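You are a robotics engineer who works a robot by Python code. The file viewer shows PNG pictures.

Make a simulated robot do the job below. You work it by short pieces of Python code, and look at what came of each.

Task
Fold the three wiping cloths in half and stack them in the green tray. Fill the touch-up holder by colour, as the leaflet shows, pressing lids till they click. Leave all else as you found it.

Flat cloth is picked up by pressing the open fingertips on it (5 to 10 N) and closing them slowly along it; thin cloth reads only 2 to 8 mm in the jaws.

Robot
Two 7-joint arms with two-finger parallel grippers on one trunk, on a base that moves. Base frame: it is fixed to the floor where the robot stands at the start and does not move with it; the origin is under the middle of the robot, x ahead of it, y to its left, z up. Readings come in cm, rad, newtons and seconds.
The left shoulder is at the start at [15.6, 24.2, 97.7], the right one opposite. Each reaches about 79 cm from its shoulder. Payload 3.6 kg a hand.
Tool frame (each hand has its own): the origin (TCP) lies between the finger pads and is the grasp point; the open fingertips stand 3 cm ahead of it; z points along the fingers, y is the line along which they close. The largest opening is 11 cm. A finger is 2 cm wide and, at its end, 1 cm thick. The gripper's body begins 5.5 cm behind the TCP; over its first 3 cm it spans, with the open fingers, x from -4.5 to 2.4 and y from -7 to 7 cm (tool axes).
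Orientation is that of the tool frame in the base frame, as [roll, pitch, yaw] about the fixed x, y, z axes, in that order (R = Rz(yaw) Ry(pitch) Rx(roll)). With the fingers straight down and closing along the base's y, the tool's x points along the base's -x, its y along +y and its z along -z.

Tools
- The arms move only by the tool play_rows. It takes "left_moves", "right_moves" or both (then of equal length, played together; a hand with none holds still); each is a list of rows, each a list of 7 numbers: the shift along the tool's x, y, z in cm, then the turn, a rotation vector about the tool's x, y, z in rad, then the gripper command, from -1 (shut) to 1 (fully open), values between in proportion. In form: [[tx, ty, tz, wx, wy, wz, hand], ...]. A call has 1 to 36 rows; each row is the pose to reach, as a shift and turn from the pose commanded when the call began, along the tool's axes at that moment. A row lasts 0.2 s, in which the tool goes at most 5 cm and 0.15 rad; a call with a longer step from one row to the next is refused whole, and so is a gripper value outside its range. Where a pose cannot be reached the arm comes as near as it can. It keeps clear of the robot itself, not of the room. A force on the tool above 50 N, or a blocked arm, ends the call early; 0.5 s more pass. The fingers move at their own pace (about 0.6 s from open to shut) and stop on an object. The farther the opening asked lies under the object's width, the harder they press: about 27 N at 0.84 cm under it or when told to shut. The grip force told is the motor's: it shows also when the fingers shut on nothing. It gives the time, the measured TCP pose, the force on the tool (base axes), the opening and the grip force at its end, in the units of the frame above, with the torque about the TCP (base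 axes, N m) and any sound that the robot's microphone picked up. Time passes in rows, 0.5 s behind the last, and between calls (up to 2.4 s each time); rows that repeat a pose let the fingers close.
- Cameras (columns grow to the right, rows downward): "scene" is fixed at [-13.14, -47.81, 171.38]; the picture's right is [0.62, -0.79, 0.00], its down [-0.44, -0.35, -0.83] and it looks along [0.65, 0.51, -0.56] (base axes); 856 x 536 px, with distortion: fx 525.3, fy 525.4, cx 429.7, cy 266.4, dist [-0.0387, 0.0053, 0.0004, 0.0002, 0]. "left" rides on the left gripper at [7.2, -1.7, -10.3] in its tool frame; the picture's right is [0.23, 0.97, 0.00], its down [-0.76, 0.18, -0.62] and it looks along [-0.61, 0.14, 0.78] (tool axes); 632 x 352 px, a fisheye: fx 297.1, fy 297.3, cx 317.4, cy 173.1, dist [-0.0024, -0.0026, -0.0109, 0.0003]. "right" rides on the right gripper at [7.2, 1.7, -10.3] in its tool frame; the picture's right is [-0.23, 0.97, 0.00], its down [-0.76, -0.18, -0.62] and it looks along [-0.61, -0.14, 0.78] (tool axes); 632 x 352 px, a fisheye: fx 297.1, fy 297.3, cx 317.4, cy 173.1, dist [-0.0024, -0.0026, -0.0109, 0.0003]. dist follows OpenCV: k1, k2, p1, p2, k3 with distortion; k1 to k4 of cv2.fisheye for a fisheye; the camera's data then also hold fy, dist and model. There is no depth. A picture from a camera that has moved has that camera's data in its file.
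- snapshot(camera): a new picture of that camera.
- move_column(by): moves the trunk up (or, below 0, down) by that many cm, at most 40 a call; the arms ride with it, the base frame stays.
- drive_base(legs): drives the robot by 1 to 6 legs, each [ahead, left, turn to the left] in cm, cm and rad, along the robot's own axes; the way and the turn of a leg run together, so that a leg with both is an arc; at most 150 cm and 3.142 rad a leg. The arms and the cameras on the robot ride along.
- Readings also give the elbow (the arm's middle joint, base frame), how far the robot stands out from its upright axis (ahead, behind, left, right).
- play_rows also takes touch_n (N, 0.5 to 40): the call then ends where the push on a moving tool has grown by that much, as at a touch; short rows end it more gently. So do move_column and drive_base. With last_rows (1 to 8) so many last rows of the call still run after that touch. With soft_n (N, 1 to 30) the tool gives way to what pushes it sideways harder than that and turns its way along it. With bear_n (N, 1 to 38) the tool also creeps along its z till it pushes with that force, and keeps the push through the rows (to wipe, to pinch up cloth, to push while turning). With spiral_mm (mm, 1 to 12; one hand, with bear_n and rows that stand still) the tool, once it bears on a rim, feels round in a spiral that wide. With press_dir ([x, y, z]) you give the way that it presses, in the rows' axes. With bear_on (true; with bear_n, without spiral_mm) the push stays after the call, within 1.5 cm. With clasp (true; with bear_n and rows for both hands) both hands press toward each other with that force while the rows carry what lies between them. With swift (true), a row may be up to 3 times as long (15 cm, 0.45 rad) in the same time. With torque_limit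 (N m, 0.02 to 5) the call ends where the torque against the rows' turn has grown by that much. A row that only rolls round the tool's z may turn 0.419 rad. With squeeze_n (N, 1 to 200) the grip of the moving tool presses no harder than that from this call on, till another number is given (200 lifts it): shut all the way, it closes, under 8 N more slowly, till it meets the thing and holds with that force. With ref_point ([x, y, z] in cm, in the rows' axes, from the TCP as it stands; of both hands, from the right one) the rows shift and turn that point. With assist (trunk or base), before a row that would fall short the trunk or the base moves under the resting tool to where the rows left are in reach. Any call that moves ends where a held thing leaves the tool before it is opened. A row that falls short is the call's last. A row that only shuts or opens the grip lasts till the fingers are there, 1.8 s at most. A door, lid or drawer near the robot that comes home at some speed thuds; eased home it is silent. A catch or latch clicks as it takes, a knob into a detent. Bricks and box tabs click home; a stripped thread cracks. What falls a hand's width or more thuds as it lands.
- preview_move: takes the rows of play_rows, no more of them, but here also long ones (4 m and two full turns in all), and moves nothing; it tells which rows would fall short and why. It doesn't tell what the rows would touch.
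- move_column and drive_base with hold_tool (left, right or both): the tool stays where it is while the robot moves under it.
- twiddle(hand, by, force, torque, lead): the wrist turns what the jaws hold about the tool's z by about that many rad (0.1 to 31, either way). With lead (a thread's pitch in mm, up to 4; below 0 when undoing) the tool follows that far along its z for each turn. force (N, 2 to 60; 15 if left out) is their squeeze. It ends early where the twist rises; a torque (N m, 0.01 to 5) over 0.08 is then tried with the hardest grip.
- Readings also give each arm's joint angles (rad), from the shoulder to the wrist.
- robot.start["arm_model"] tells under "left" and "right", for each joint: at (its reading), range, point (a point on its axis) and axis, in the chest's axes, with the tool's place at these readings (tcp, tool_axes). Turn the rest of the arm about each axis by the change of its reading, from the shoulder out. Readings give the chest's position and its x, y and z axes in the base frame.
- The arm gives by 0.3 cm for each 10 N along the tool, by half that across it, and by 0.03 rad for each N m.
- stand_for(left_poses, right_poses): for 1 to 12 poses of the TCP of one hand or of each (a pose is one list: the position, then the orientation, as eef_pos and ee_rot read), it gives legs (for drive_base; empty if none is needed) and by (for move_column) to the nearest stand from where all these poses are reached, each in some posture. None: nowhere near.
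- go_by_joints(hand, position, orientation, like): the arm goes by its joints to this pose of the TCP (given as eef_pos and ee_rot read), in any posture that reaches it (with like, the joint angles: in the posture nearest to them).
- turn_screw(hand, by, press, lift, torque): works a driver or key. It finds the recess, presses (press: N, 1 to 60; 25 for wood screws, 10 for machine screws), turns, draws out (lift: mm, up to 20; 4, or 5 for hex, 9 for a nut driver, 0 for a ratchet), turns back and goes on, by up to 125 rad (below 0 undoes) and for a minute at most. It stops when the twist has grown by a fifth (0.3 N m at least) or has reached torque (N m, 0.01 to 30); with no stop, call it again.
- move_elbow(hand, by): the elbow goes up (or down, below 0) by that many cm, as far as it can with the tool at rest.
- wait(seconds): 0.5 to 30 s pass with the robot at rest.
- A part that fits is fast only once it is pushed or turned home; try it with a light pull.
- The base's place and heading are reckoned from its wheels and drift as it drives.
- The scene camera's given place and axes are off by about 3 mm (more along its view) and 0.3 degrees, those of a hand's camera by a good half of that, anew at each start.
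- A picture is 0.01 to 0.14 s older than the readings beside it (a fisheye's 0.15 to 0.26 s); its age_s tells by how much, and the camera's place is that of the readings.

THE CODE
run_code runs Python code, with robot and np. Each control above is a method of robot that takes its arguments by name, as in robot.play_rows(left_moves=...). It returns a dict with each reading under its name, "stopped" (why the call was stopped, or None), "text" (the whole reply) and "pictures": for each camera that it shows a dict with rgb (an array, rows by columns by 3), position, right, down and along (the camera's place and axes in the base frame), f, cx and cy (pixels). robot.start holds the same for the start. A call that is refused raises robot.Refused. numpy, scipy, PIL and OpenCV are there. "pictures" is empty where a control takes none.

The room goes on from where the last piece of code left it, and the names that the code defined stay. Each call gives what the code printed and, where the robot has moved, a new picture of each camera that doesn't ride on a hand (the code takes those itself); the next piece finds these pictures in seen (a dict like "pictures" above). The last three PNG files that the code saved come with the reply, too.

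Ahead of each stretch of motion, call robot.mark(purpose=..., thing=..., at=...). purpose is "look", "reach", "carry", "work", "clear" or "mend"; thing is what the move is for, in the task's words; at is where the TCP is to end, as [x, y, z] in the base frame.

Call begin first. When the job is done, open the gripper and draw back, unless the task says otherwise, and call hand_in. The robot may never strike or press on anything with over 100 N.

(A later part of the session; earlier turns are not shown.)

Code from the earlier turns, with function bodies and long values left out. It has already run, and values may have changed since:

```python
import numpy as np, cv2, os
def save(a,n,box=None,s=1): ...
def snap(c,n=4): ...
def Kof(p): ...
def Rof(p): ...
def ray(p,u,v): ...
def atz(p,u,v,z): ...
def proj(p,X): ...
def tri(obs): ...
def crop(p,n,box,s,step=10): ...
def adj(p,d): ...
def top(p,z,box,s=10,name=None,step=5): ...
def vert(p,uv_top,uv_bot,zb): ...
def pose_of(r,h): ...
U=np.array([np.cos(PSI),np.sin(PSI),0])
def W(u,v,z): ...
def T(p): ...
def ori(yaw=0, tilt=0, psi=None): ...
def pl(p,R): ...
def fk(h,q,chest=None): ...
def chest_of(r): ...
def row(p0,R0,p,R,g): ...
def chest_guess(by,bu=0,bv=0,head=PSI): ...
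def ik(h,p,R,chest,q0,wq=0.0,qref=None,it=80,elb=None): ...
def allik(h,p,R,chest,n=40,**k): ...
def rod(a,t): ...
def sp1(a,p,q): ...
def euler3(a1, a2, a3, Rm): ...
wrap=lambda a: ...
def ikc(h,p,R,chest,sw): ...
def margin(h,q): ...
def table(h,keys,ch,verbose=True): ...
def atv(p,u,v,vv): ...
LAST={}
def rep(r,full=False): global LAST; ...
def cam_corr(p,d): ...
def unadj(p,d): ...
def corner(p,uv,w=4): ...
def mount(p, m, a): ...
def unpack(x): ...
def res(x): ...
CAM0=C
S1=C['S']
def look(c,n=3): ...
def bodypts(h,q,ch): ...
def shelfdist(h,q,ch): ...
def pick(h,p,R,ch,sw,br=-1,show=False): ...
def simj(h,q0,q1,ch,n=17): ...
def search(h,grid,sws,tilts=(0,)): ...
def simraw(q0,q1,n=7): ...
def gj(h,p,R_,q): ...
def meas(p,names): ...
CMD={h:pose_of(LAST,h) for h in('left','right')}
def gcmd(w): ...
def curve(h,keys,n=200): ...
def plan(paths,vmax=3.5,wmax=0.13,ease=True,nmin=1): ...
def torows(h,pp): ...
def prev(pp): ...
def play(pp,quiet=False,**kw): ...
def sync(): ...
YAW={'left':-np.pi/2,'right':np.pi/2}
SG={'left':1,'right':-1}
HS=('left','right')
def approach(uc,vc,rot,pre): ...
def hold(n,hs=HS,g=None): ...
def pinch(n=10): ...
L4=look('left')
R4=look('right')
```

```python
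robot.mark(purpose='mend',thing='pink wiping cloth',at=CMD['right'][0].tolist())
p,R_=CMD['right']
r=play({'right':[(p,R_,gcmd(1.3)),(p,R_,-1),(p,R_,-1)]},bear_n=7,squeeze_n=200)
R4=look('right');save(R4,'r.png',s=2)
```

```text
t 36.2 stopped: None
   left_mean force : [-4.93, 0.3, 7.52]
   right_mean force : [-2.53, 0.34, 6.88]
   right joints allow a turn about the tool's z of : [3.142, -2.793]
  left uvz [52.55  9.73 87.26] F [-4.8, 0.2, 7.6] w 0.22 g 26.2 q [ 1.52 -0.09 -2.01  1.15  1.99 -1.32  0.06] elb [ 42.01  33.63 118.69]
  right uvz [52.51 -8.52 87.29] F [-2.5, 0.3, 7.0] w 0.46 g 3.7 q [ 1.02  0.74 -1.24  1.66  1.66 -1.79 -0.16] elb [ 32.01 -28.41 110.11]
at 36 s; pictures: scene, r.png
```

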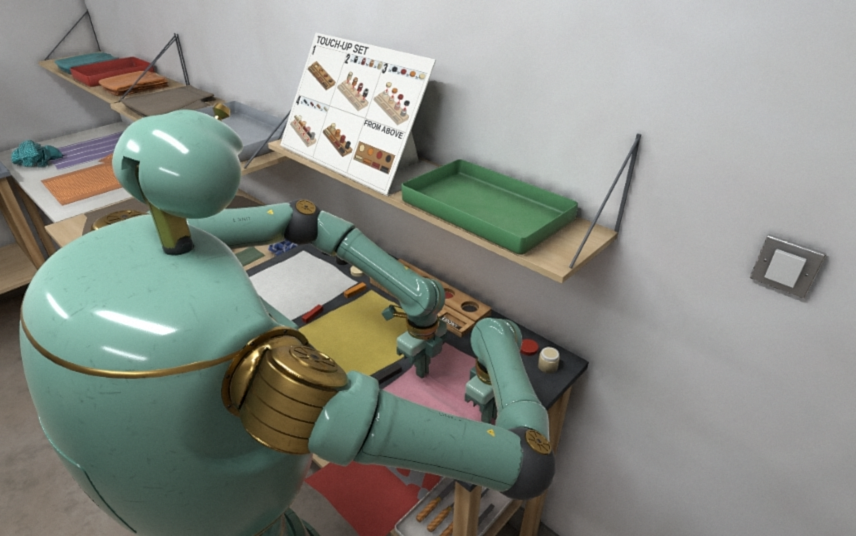

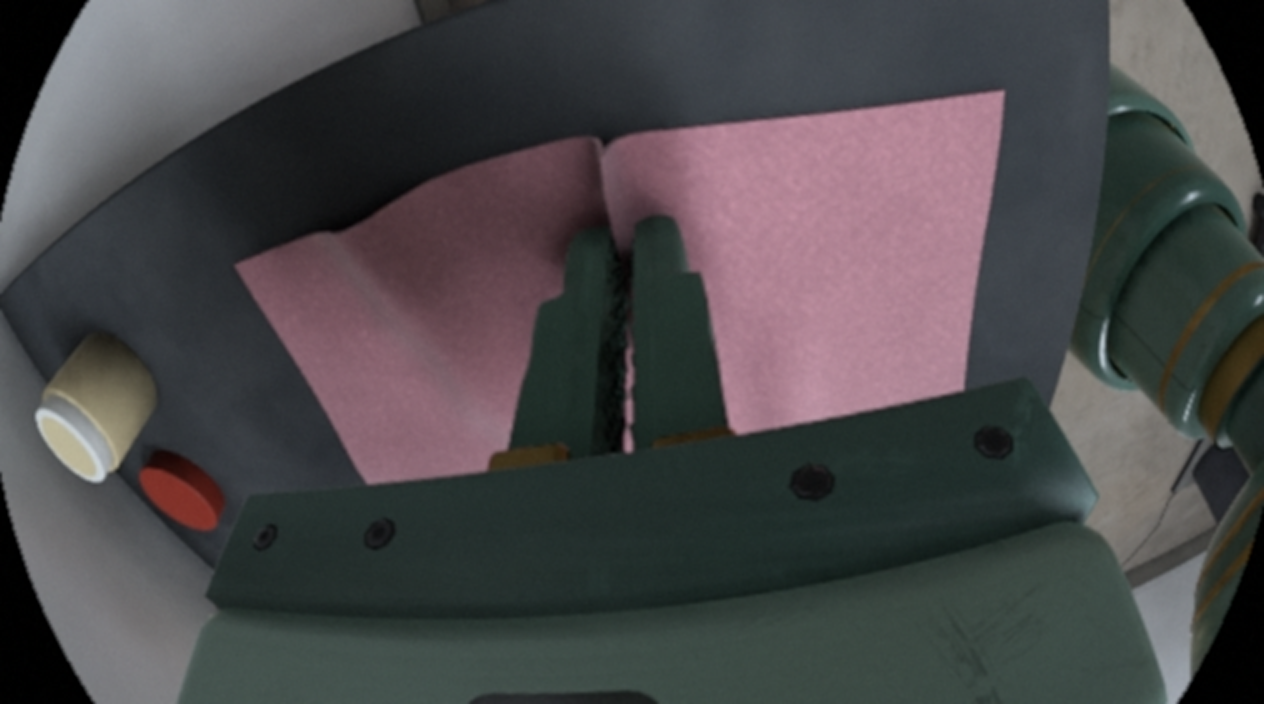

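```python
robot.mark(purpose='work',thing='pink wiping cloth',at=(CMD['right'][0]+[0,0,.3]).tolist())
pp={h:[(CMD[h][0]+[0,0,.15],CMD[h][1],-1),(CMD[h][0]+[0,0,.3],CMD[h][1],-1)] for h in HS}
r=play(pp);print(r['text'])
```

```text
t 36.8 stopped: None
   left joints allow a turn about the tool's z of : [3.142, -3.142]
   right joints allow a turn about the tool's z of : [3.142, -2.793]
  left uvz [52.68  9.8  87.28] F [-1.2, -1.0, 0.9] w 0.22 g 25.7 q [ 1.53 -0.09 -2.01  1.16  1.98 -1.31  0.06] elb [ 42.09  33.83 118.79]
  right uvz [52.59 -8.55 87.31] F [-2.7, 0.7, 3.7] w 0.45 g 3.0 q [ 1.02  0.75 -1.24  1.67  1.66 -1.8  -0.15] elb [ 32.01 -28.4  110.2 ]
time_s: 36.8
left_eef_pos: [53.34, 5.13, 87.28]
left_ee_rot: [-3.14, 0.005, 1.482]
left_contact_force: [-1.2, -1.0, 0.9]
left_wrist_torque: [0.05, 0.0, 0.0]
left_width: 0.22
left_grip_force: 25.7
left_joint angles: [1.527, -0.087, -2.014, 1.155, 1.983, -1.314, 0.061]
left_elbow: [44.9, 30.0, 118.79]
right_eef_pos: [51.63, -13.14, 87.31]
right_ee_rot: [3.138, -0.004, -1.656]
right_contact_force: [-2.7, 0.7, 3.7]
right_wrist_torque: [0.0, 0.07, -0.01]
right_width: 0.45
right_grip_force: 3.0
right_joint angles: [1.019, 0.747, -1.237, 1.665, 1.658, -1.796, -0.155]
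right_elbow: [29.39, -31.1, 110.2]
left joints allow a turn about the tool's z of: [3.142, -3.142]
right joints allow a turn about the tool's z of: [3.142, -2.793]
trunk travel left (down, up): [-35.9, 40.4]
robot x, y, heading: [7.46, 14.49, -0.089]
stands out: [52.0, 32.0, 30.0, 51.0]
chest position: [11.04, 14.04, 124.6]
chest axes: [[0.9911, -0.0881, -0.0996], [0.0886, 0.9961, 0.0], [0.0992, -0.0089, 0.995]]
at 37 s; pictures: scene
```

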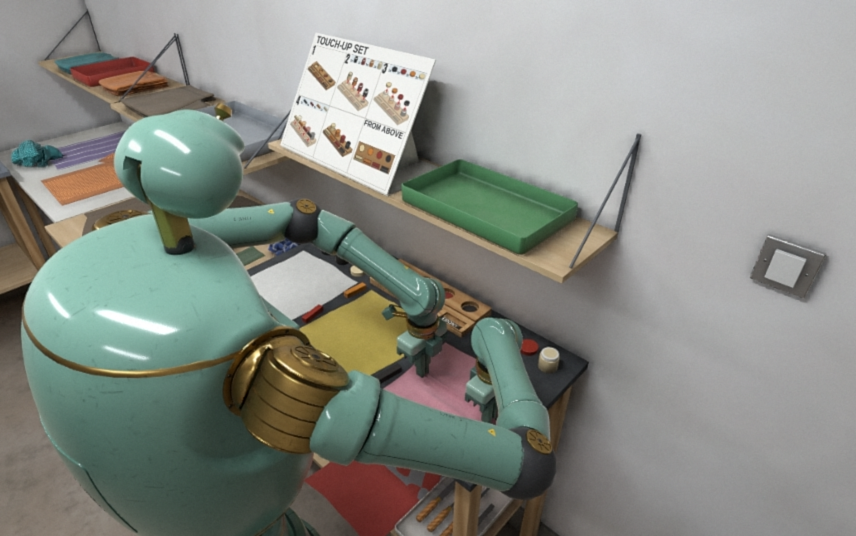

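```python
sync()
robot.mark(purpose='work',thing='pink wiping cloth',at=(CMD['right'][0]+[0,0,3]).tolist())
pp={h:[(CMD[h][0]+[0,0,dz],CMD[h][1],-1) for dz in (.4,1,2,3)] for h in HS}
r=play(pp)
L4=look('left');R4=look('right');save(L4,'l.png',s=2);save(R4,'r.png',s=2)
```

```text
t 38.0 stopped: None
   left joints allow a turn about the tool's z of : [3.142, -3.142]
   right joints allow a turn about the tool's z of : [3.142, -2.967]
  left uvz [52.7   9.73 90.28] F [0.1, -0.1, -0.2] w 0.22 g 25.8 q [ 1.59 -0.07 -1.99  1.22  2.02 -1.36  0.1 ] elb [ 42.44  34.36 120.7 ]
  right uvz [52.59 -8.64 90.21] F [0.0, 0.1, 0.1] w 0.21 g 27.3 q [ 1.07  0.78 -1.24  1.72  1.73 -1.86 -0.1 ] elb [ 32.26 -29.1  111.61]
at 38 s; pictures: scene, l.png, r.png
```

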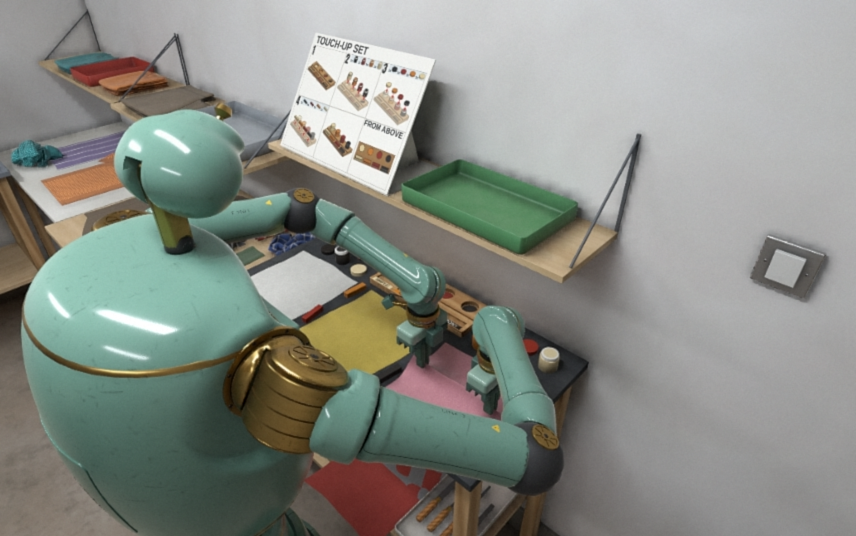

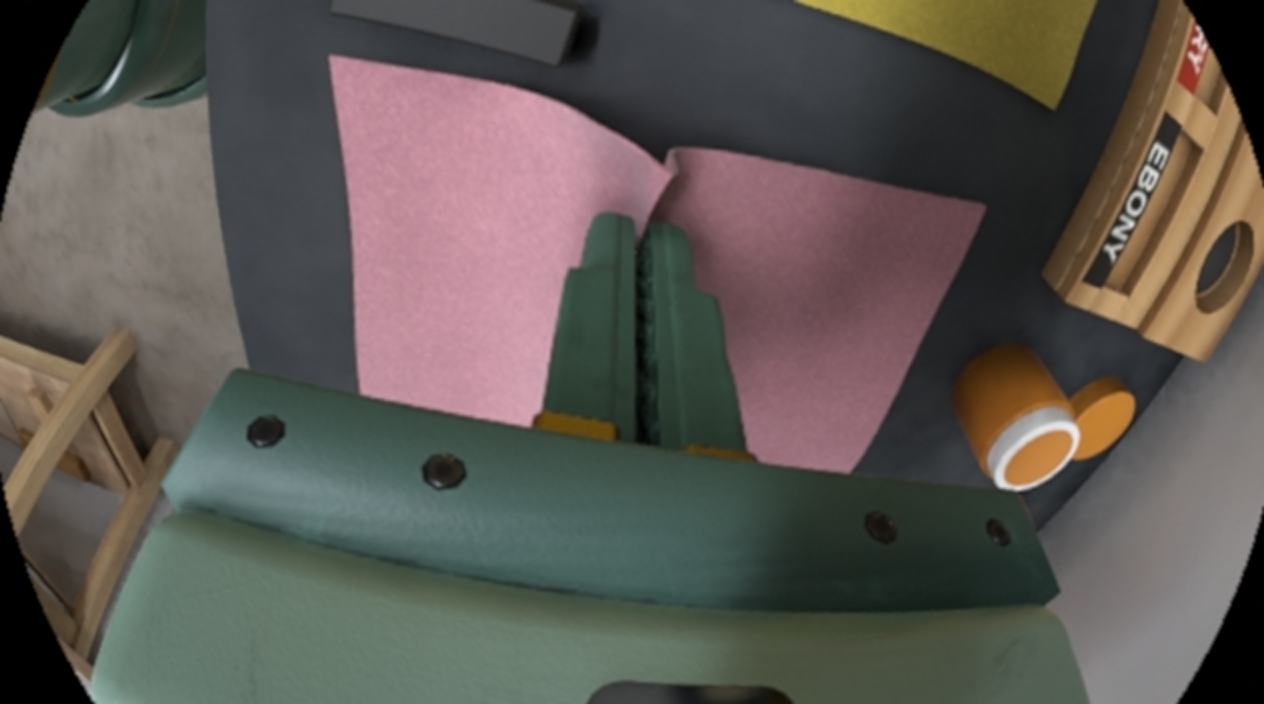

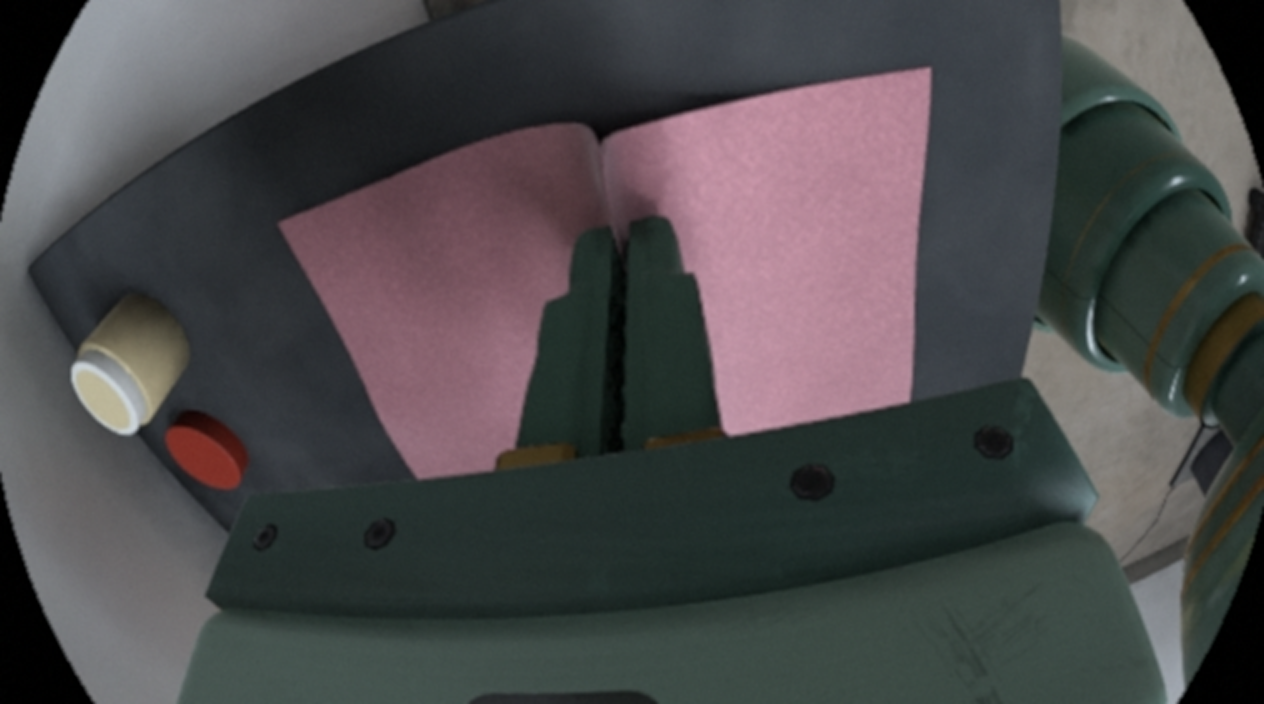

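```python
sync()
def both(keys,half,g=-1,dv={'left':0,'right':0}):
    return {h:[(W(u,v+SG[h]*half+dv[h],z),ori(YAW[h],tl),g if len(k)==0 else k[0]) for u,v,z,tl,*k in keys] for h in HS}
def clear(pp,sws=(80,100,120),every=1):
    ch=chest_of(LAST)
    for h in pp:
        out=[]
        for p,R_,g in pp[h][::every]:
            d=[shelfdist(h,q,ch) for q in [pick(h,p,R_,ch,sw) for sw in sws] if q is not None]
            out.append(round(float(min(d)),1) if d else None)
        print(h,out)
HF=9.2;VT=8.4
up=[(51.6,.7,97,.08),(50.5,1.6,104,.42),(52,3.5,113,.85),(53.5,6,124,1.05),(55.5,7.8,134,1.1),(60,VT,137.8,1.1)]
pp=plan(both(up,HF),vmax=3.2,wmax=.12);print(len(pp['left']));clear(pp);print(prev(pp))
```

```text
19
left [4.9, 4.5, 5.5, 7.5, 7.2, 7.4, 6.8, 6.3, 3.3, 1.6, 1.4, 1.6, 4.5, 6.9, 6.4, 6.0, 6.2, 6.7, 7.2]
right [5.0, 4.5, 5.5, 7.5, 7.2, 7.4, 6.8, 6.3, 3.3, 1.6, 1.4, 1.6, 4.5, 6.9, 6.4, 6.0, 6.2, 6.7, 7.2]
every row is in reach
at 38 s; pictures: scene
```

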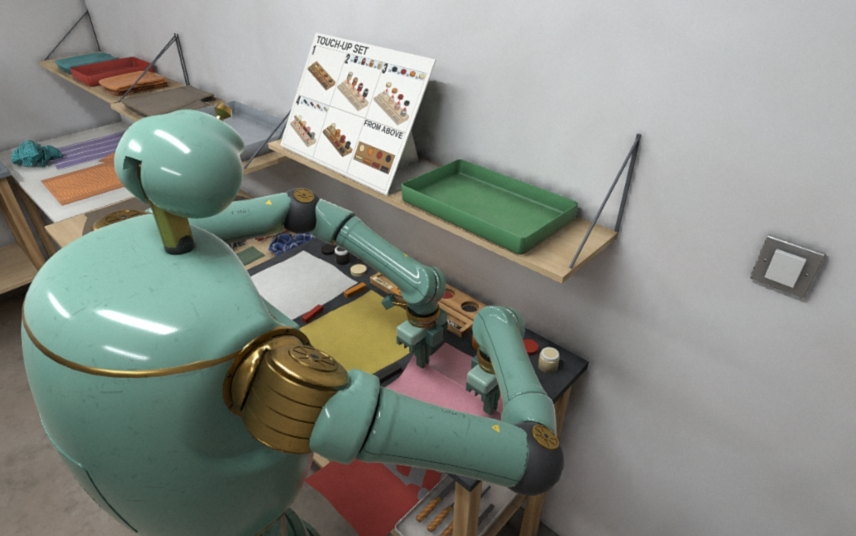

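```python
up=[(51.6,.7,97,.08),(50.5,1.6,104,.42),(51.3,3.5,113,.85),(52.3,6,124,1.05),(53.8,7.8,134,1.1),(58,VT,138,1.1)]
pp=plan(both(up,HF),vmax=3.2,wmax=.12);print(prev(pp))
robot.mark(purpose='carry',thing='pink wiping cloth',at=W(64,VT+HF,122.5).tolist())
r=play(pp)
L5=look('left');R5=look('right');S5=look('scene');save(L5,'l.png',s=2);save(R5,'r.png',s=2);crop(S5,'s.png',(350,60,650,290),4,20)
```

```text
every row is in reach
t 42.3 stopped: None
   left joints allow a turn about the tool's z of : [3.491, -2.618]
   right joints allow a turn about the tool's z of : [2.618, -3.491]
  left uvz [ 57.91  17.49 138.09] F [0.0, -0.1, -0.3] w 0.22 g 26.4 q [ 2.56  0.28 -1.85  1.77  1.74 -1.54  0.44] elb [ 31.7   44.86 147.9 ]
  right uvz [ 58.12  -0.88 138.  ] F [-0.7, -4.4, 1.2] w 0.22 g 27.1 q [ 1.83  0.59 -0.97  1.98  1.69 -2.28  0.32] elb [ 38.3  -24.63 130.39]
at 44 s; pictures: scene, l.png, r.png, s.png
```

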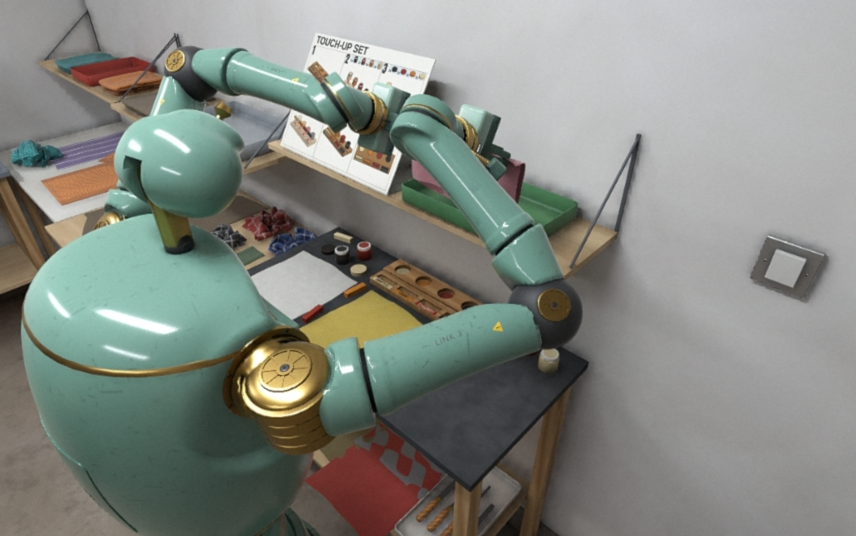

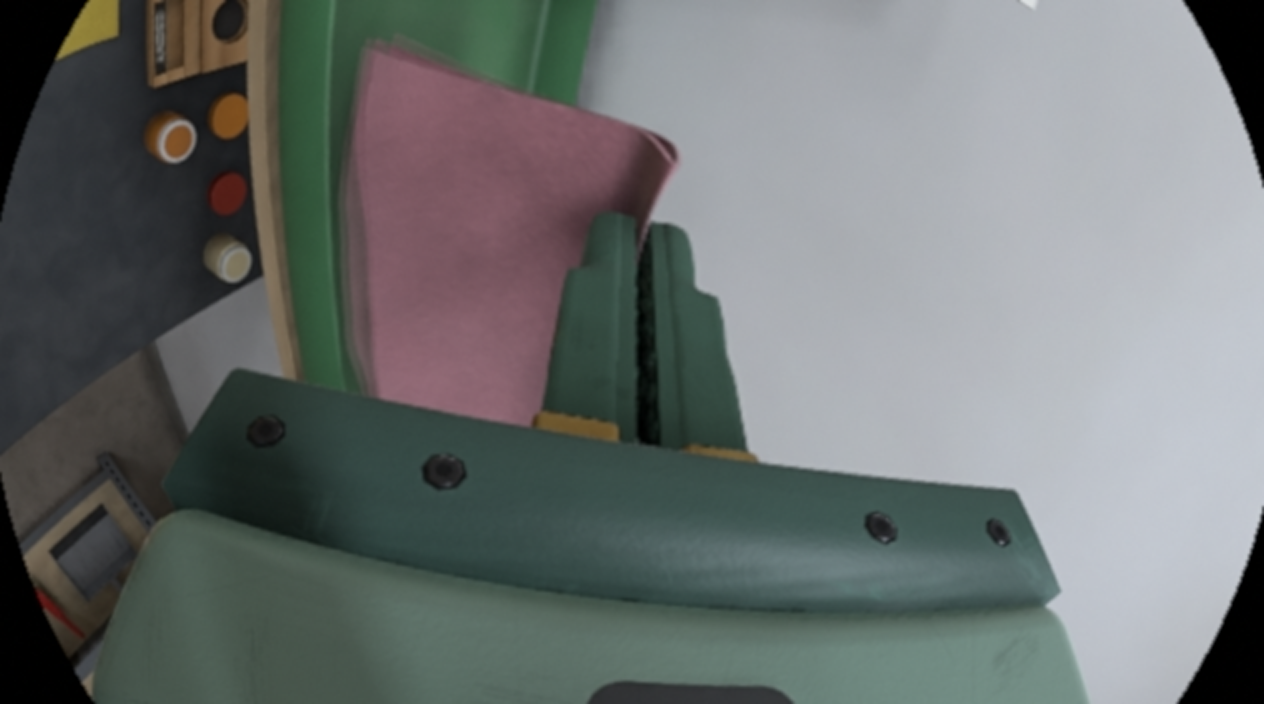

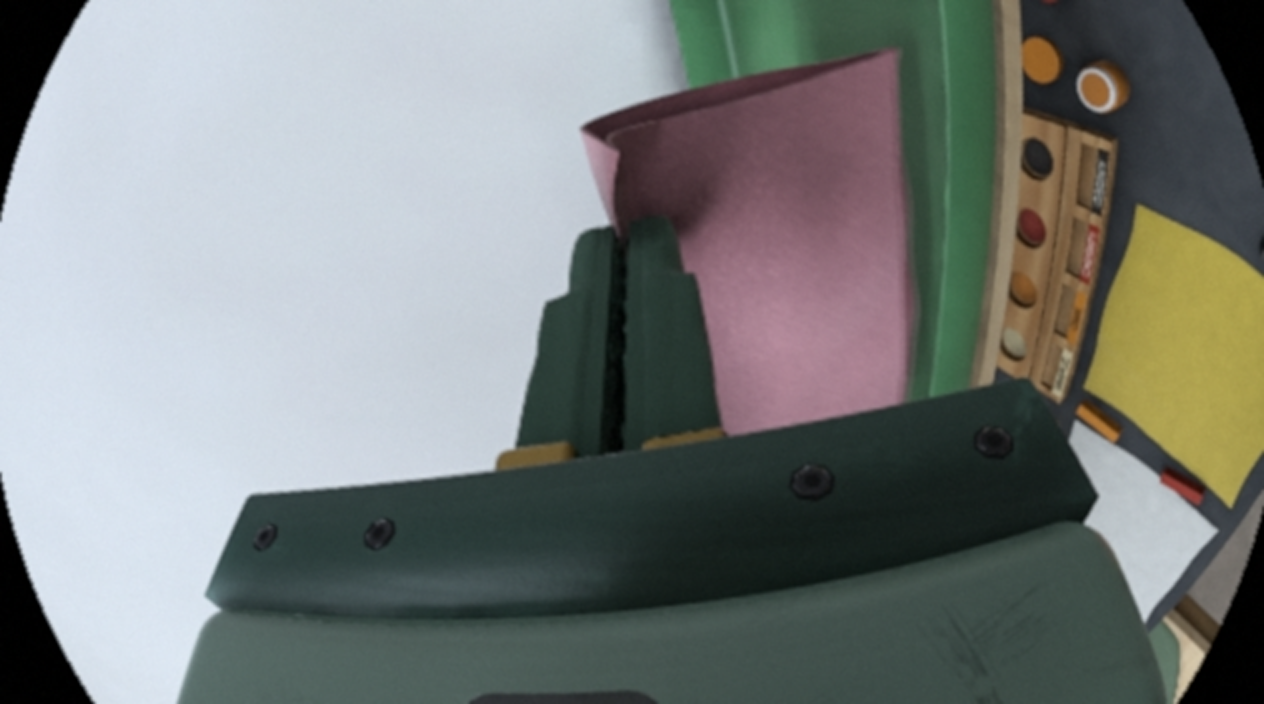

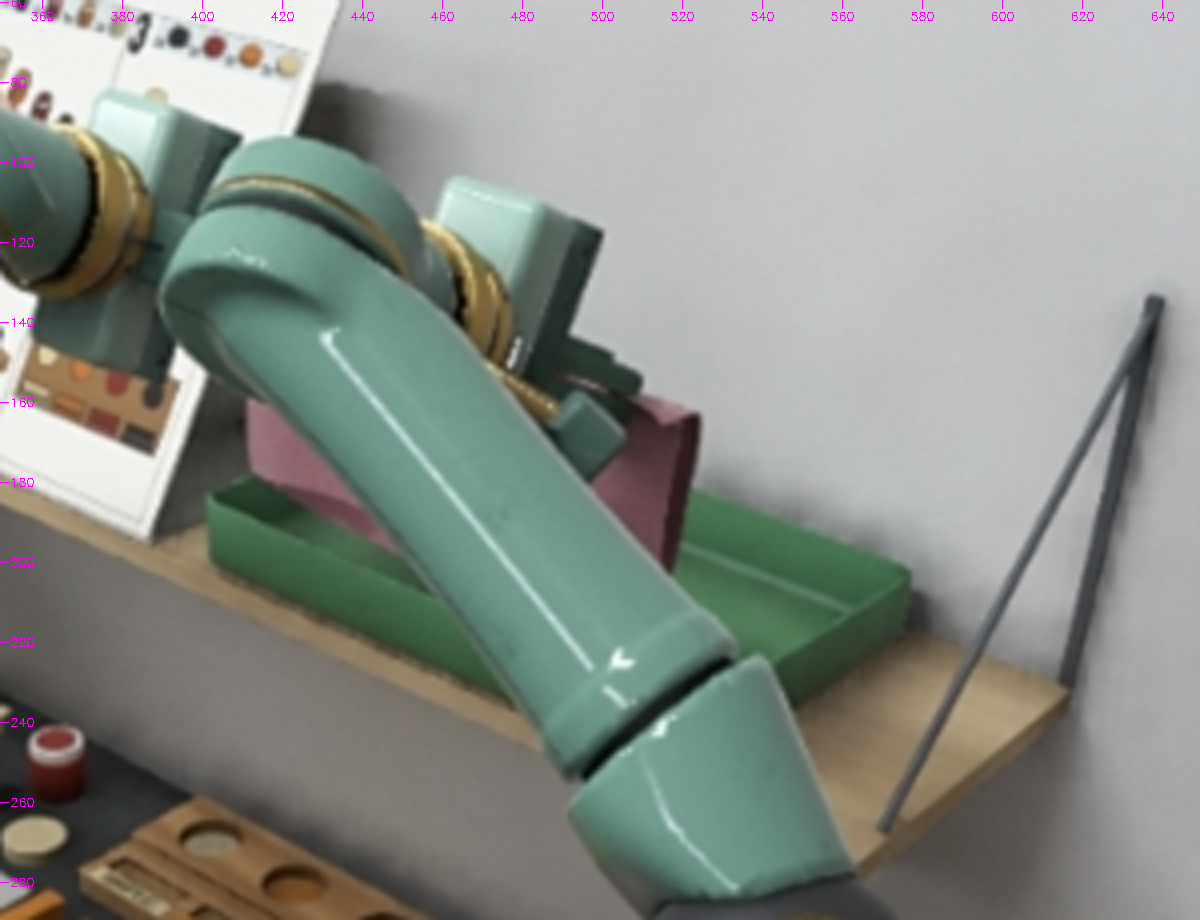

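```python
def lineuz(obs):
    A=[];b=[]
    for p,u,v in obs:
        d=ray(p,u,v);o=p['position'];d2=np.array([d@U,d[2]]);n=np.array([-d2[1],d2[0]])/np.linalg.norm(d2);A.append(n);b.append(n@[o@U,o[2]])
    x,*_=np.linalg.lstsq(np.array(A),np.array(b),rcond=None);return x.round(2),(np.array(A)@x-b).round(2)
print('near rim',lineuz([(S1,460,210),(L5,165,60),(R5,474,100),(CAM0['R1'],600,241)]))
print('far rim',lineuz([(S1,520,180.5),(L5,296,20),(R5,339,20),(CAM0['R1'],590,290)]))
print('far floor',lineuz([(S1,520,196),(L5,270,20),(R5,365,20),(CAM0['R1'],585,275.5)]))
print('shelf low edge',lineuz([(S1,480,240),(L5,124,40),(R5,511,40),(CAM0['R1'],590,207.5)]))
L5=look('left',1);R5=look('right',1)
crop(L5,'l.png',(100,0,360,200),4,20);crop(R5,'r.png',(280,0,540,200),4,20)
```

```text
near rim (array([ 61.5 , 123.01]), array([-0.04, -0.22,  0.22,  0.04]))
far rim (array([ 81.34, 122.76]), array([ 0.14, -0.2 ,  0.07,  0.  ]))
far floor (array([ 80.58, 119.51]), array([ 0.04, -0.15,  0.12, -0.  ]))
shelf low edge (array([ 60.52, 118.55]), array([-0.53, -0.06,  0.09,  0.51]))
at 44 s; pictures: l.png, r.png
```

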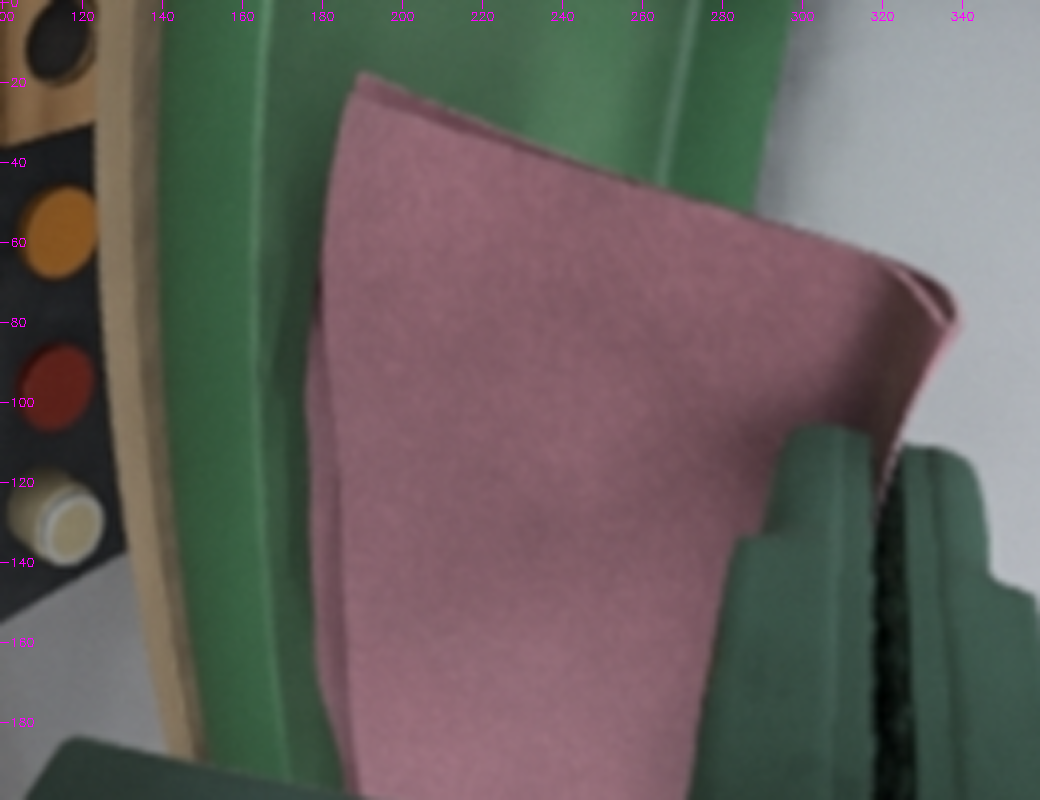

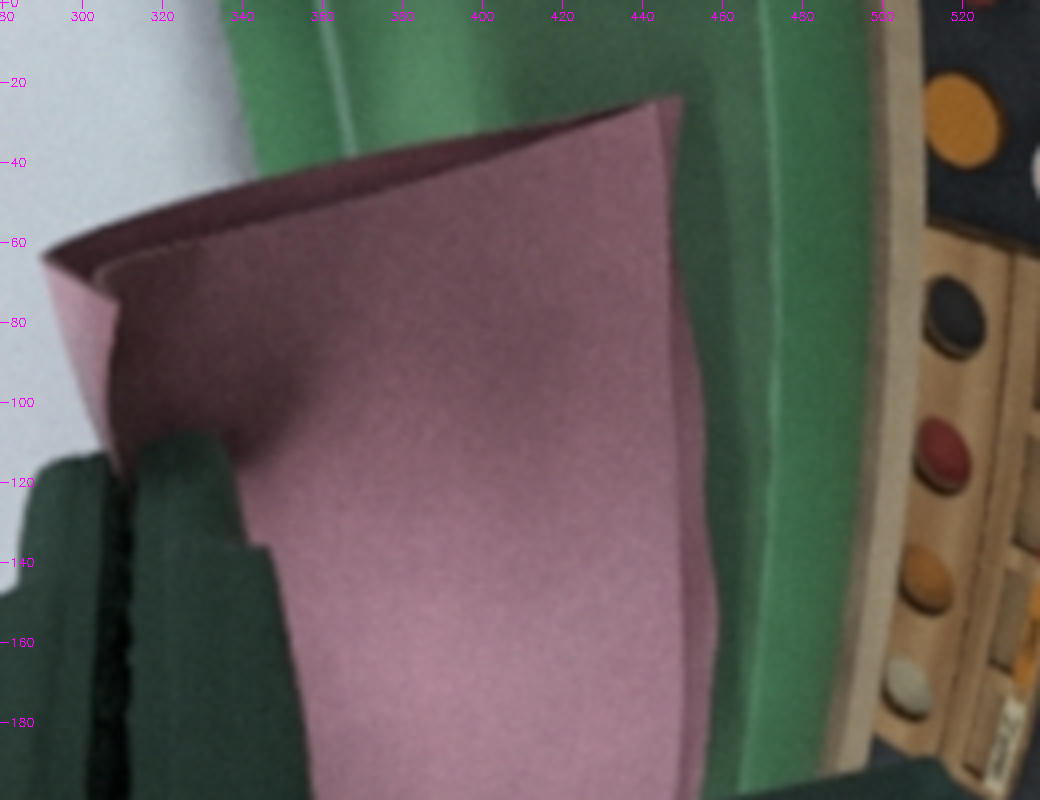

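```python
print([T(atz(S1,u,v,122.9)) for u,v in [(401,183.5),(459,158.5),(577.5,202.5),(523,238)]],T(atz(S1,387,194,118.9)))
def tips(keys,vc):
    return [(u-3*np.sin(tl),vc,z+3*np.cos(tl),tl,*k) for u,z,tl,*k in keys]
VT=8.6
def lay(dz=0,du=0):
    a=plan(both(tips([(68,136,1.1),(75,133.3+dz,1.1),(78.2+du,131.4+dz,1.1)],VT),HF),vmax=2.4)
    keep={h:CMD[h] for h in HS}
    for h in HS: CMD[h]=a[h][-1][:2]
    b=plan(both(tips([(76.4+du,129.8+dz,1.05),(73.7+du,128+dz,.95),(70.2+du,124.8+dz,.75),(68+du,122.3+dz,.6),(67+du,120.9+dz,.55)],VT),HF),vmax=1.3,wmax=.06)
    CMD.update(keep)
    return {h:a[h]+[a[h][-1]]+b[h] for h in HS}
pp=lay();print(len(pp['left']),prev(pp))
```

```text
[array([ 62.19,  24.65, 122.9 ]), array([ 80.91,  24.38, 122.9 ]), array([ 80.26,  -7.1 , 122.9 ]), array([ 61.42,  -6.94, 122.9 ])] [ 62.15  29.17 118.9 ]
23 every row is in reach
at 44 s; pictures: scene
```

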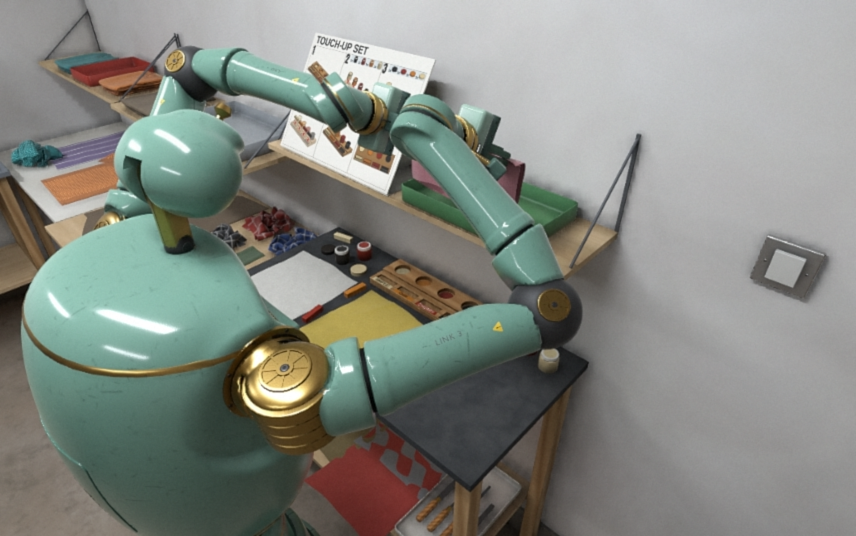

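```python
robot.mark(purpose='carry',thing='pink wiping cloth',at=pp['left'][-1][0].tolist())
r=play(pp)
L6=look('left',2);R6=look('right',2);S6=look('scene');save(L6,'l.png',s=2);save(R6,'r.png',s=2);crop(S6,'s.png',(350,60,650,290),4,20)
```

```text
t 49.3 stopped: None
   left joints allow a turn about the tool's z of : [3.142, -3.316]
   right joints allow a turn about the tool's z of : [2.967, -3.316]
  left uvz [ 65.36  17.73 123.49] F [0.1, -0.2, 0.3] w 0.22 g 25.7 q [ 2.17  0.18 -1.83  1.33  2.04 -1.55  0.04] elb [ 39.48  41.93 138.79]
  right uvz [ 65.5   -0.64 123.46] F [-0.4, -2.1, 0.9] w 0.21 g 27.8 q [ 1.63  0.46 -1.01  1.54  1.83 -2.25  0.12] elb [ 40.79 -20.79 124.91]
at 49 s; pictures: scene, l.png, r.png, s.png
```

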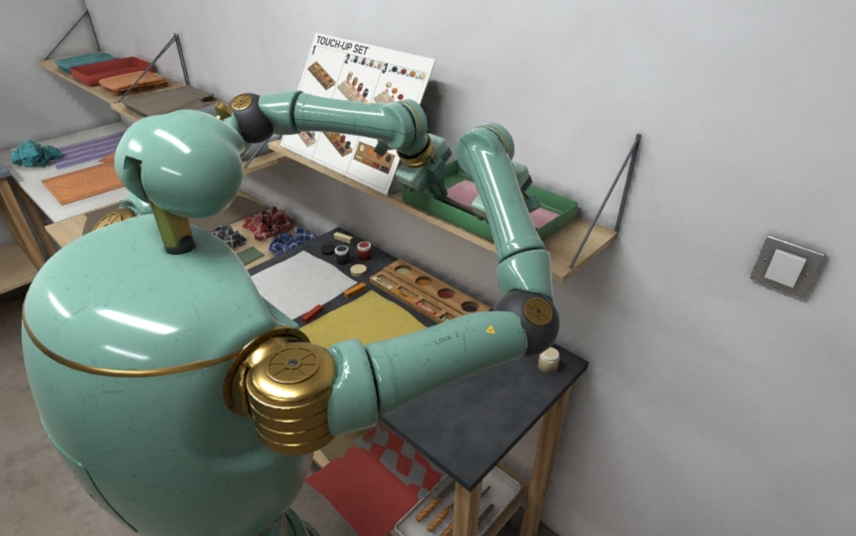

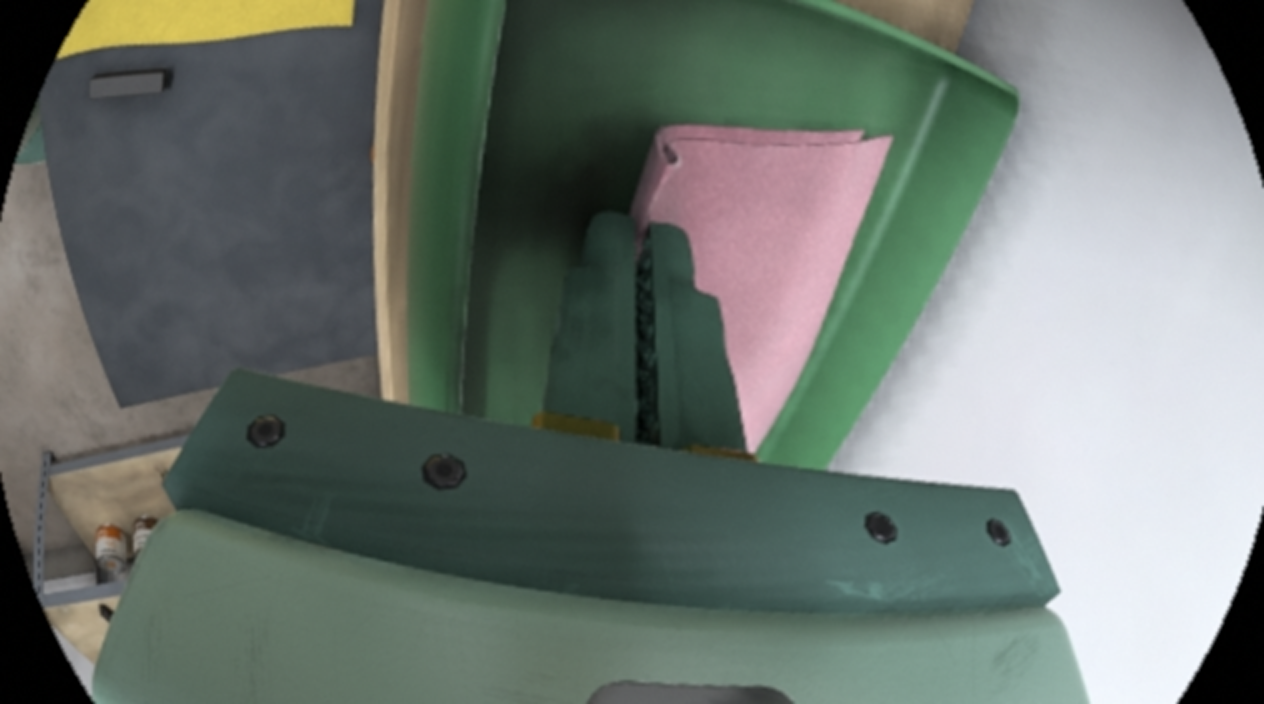

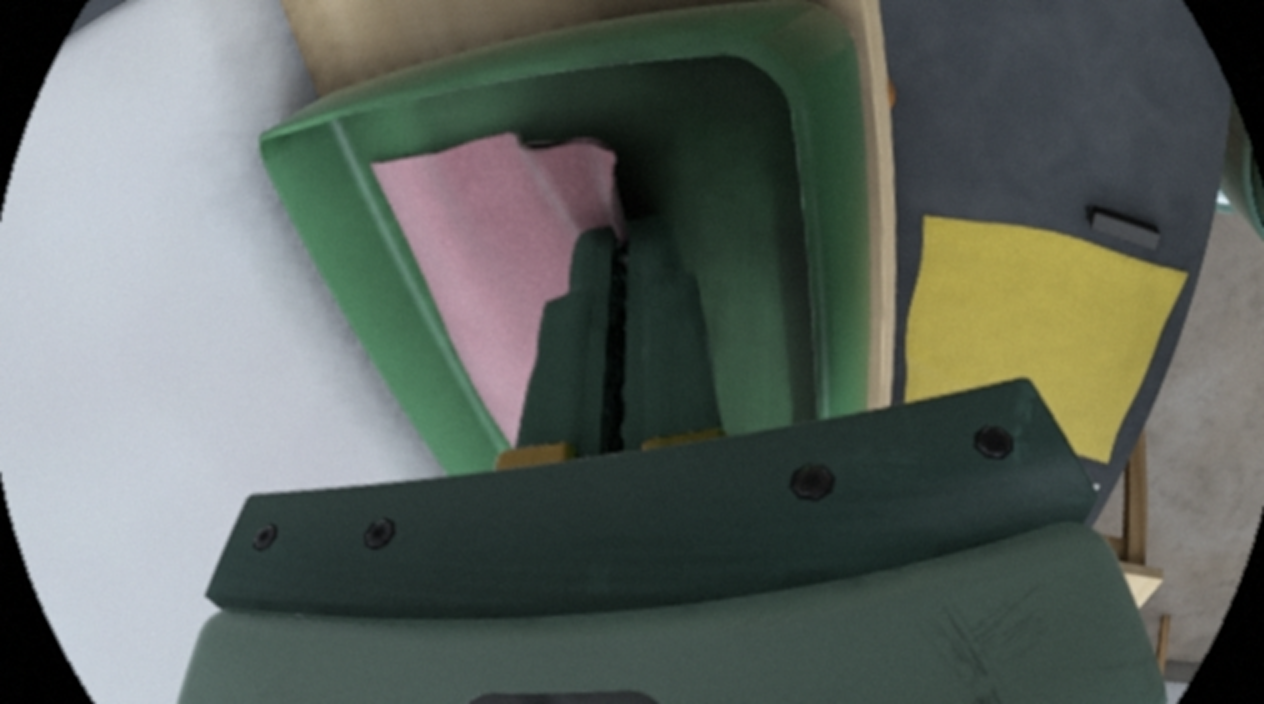

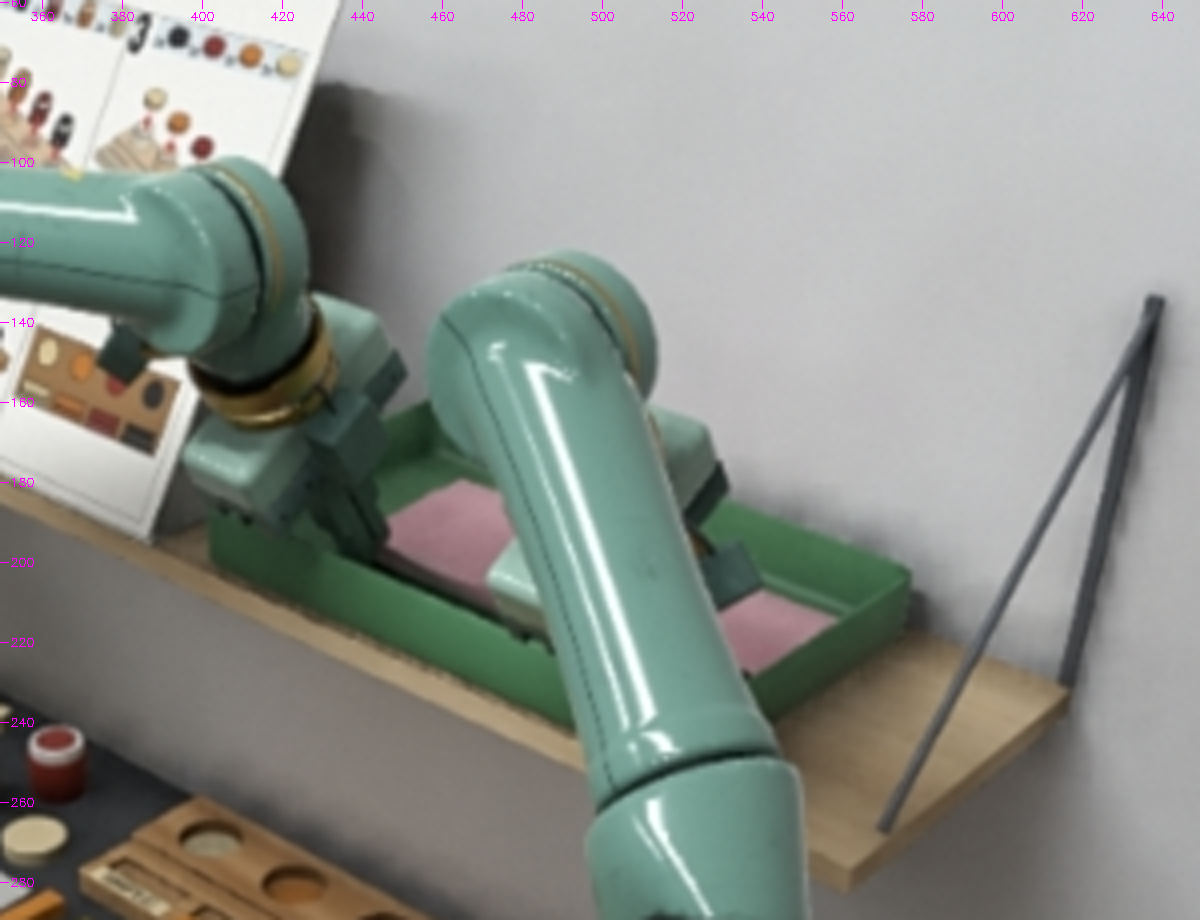

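```python
L6=look('left',4);R6=look('right',4)
crop(L6,'l.png',(280,30,480,170),6,20);crop(R6,'r.png',(160,30,360,170),6,20)
print([T(atz(L6,*uv,119.5)) for uv in [(432,65.5),(446,68),(330,64),(473,39)]],[T(atz(R6,*uv,119.5)) for uv in [(186,82),(257,66),(305,74),(167,60)]])
print('tray floor corner L',tri([(S1,458.5,172),(L6,473,39)]),'cloth corner',tri([(S6,465.5,179.5),(L6,446,68)]),tri([(S6,559,215),(R6,186,82)]))
```

```text
[array([ 76.87,  21.15, 119.5 ]), array([ 78.84,  21.14, 119.5 ]), array([ 67.98,  20.6 , 119.5 ]), array([ 81.14,  24.06, 119.5 ])] [array([ 80.1 ,  -2.88, 119.5 ]), array([ 71.48,  -3.51, 119.5 ]), array([ 68.16,  -2.85, 119.5 ]), array([ 81.59,  -5.11, 119.5 ])]
tray floor corner L (array([ 82.37,  16.9 , 119.75]), [array([ 0.1, -0.2]), array([-0.6, -0.2])]) cloth corner (array([ 81.01,  13.95, 119.12]), [array([ 0., -0.]), array([-0.1, -0. ])]) (array([ 82.36,  -9.51, 117.56]), [array([ 0.4, -1.6]), array([ 3.2, -2.1])])
at 49 s; pictures: l.png, r.png
```

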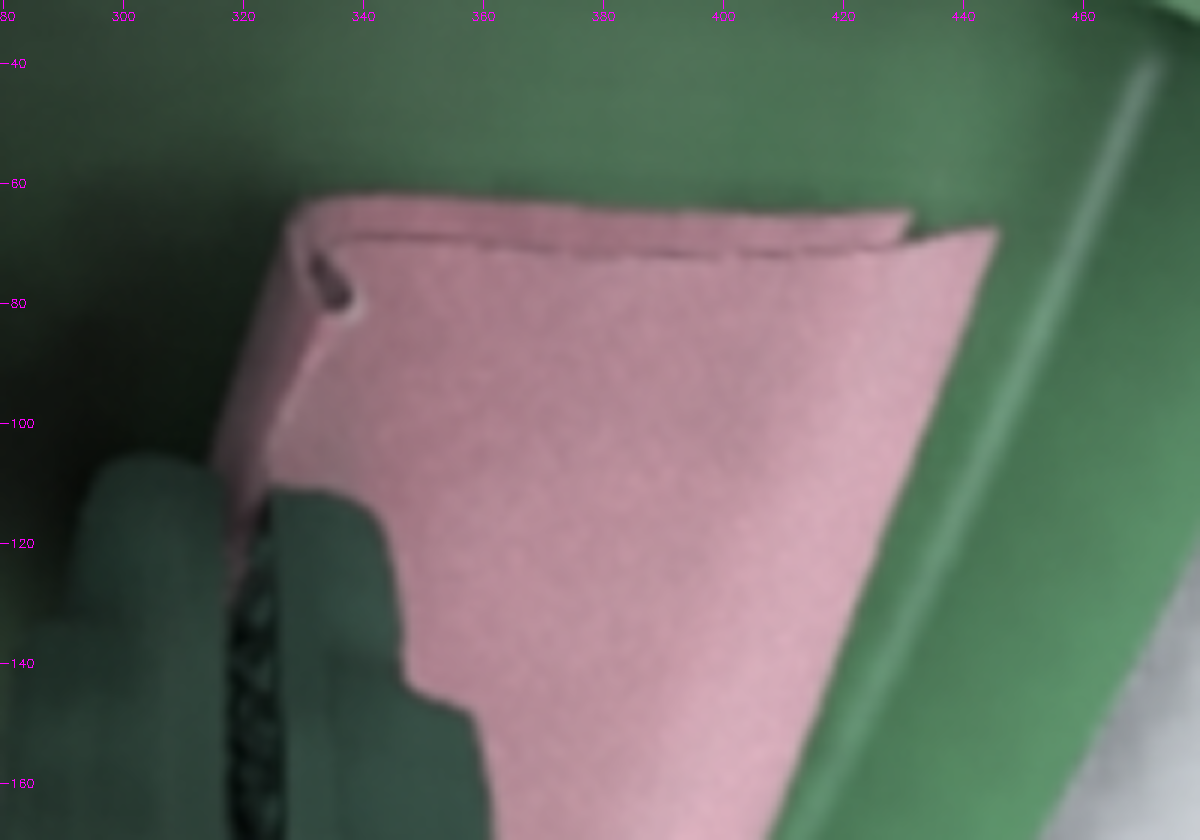

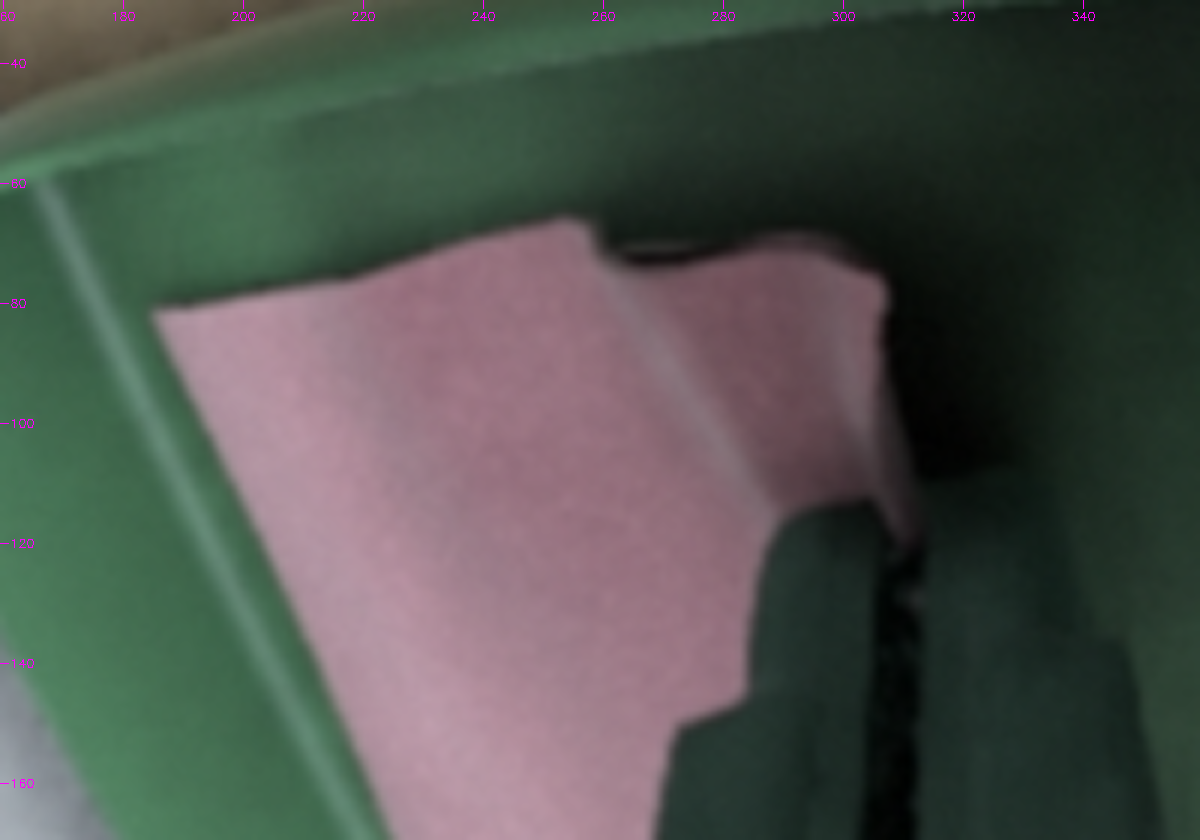

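```python
X,e=tri([(S1,435,59),(L5,517,4)]);print('leaflet top corner',T(X),e)
VT=8.0
a=plan(both(tips([(65.6,125,.65),(63.9,130,.85),(63.1,132.4,.95)],VT),HF),vmax=1.8,wmax=.08)
keep=dict(CMD)
for h in HS: CMD[h]=a[h][-1][:2]
b=plan(both(tips([(63.3,131.3,.95),(65,129.8,.92),(67.6,128,.88),(71,124.9,.8),(73.3,122.6,.75),(74.4,121.3,.75)],VT),HF),vmax=1.2,wmax=.06)
for h in HS: CMD[h]=b[h][-1][:2]
c=plan(both(tips([(77.4,121.3,.78)],VT),HF),vmax=1.2,wmax=.06)
CMD.update(keep)
ppA={h:a[h]+[a[h][-1]]*2+b[h] for h in HS}
print(len(ppA['left']),prev({h:ppA[h]+c[h] for h in HS}))
```

```text
leaflet top corner [ 76.72  28.54 145.44] [array([-0.4, -0.8]), array([-1.9,  0.1])]
25 every row is in reach
at 49 s; pictures: scene
```

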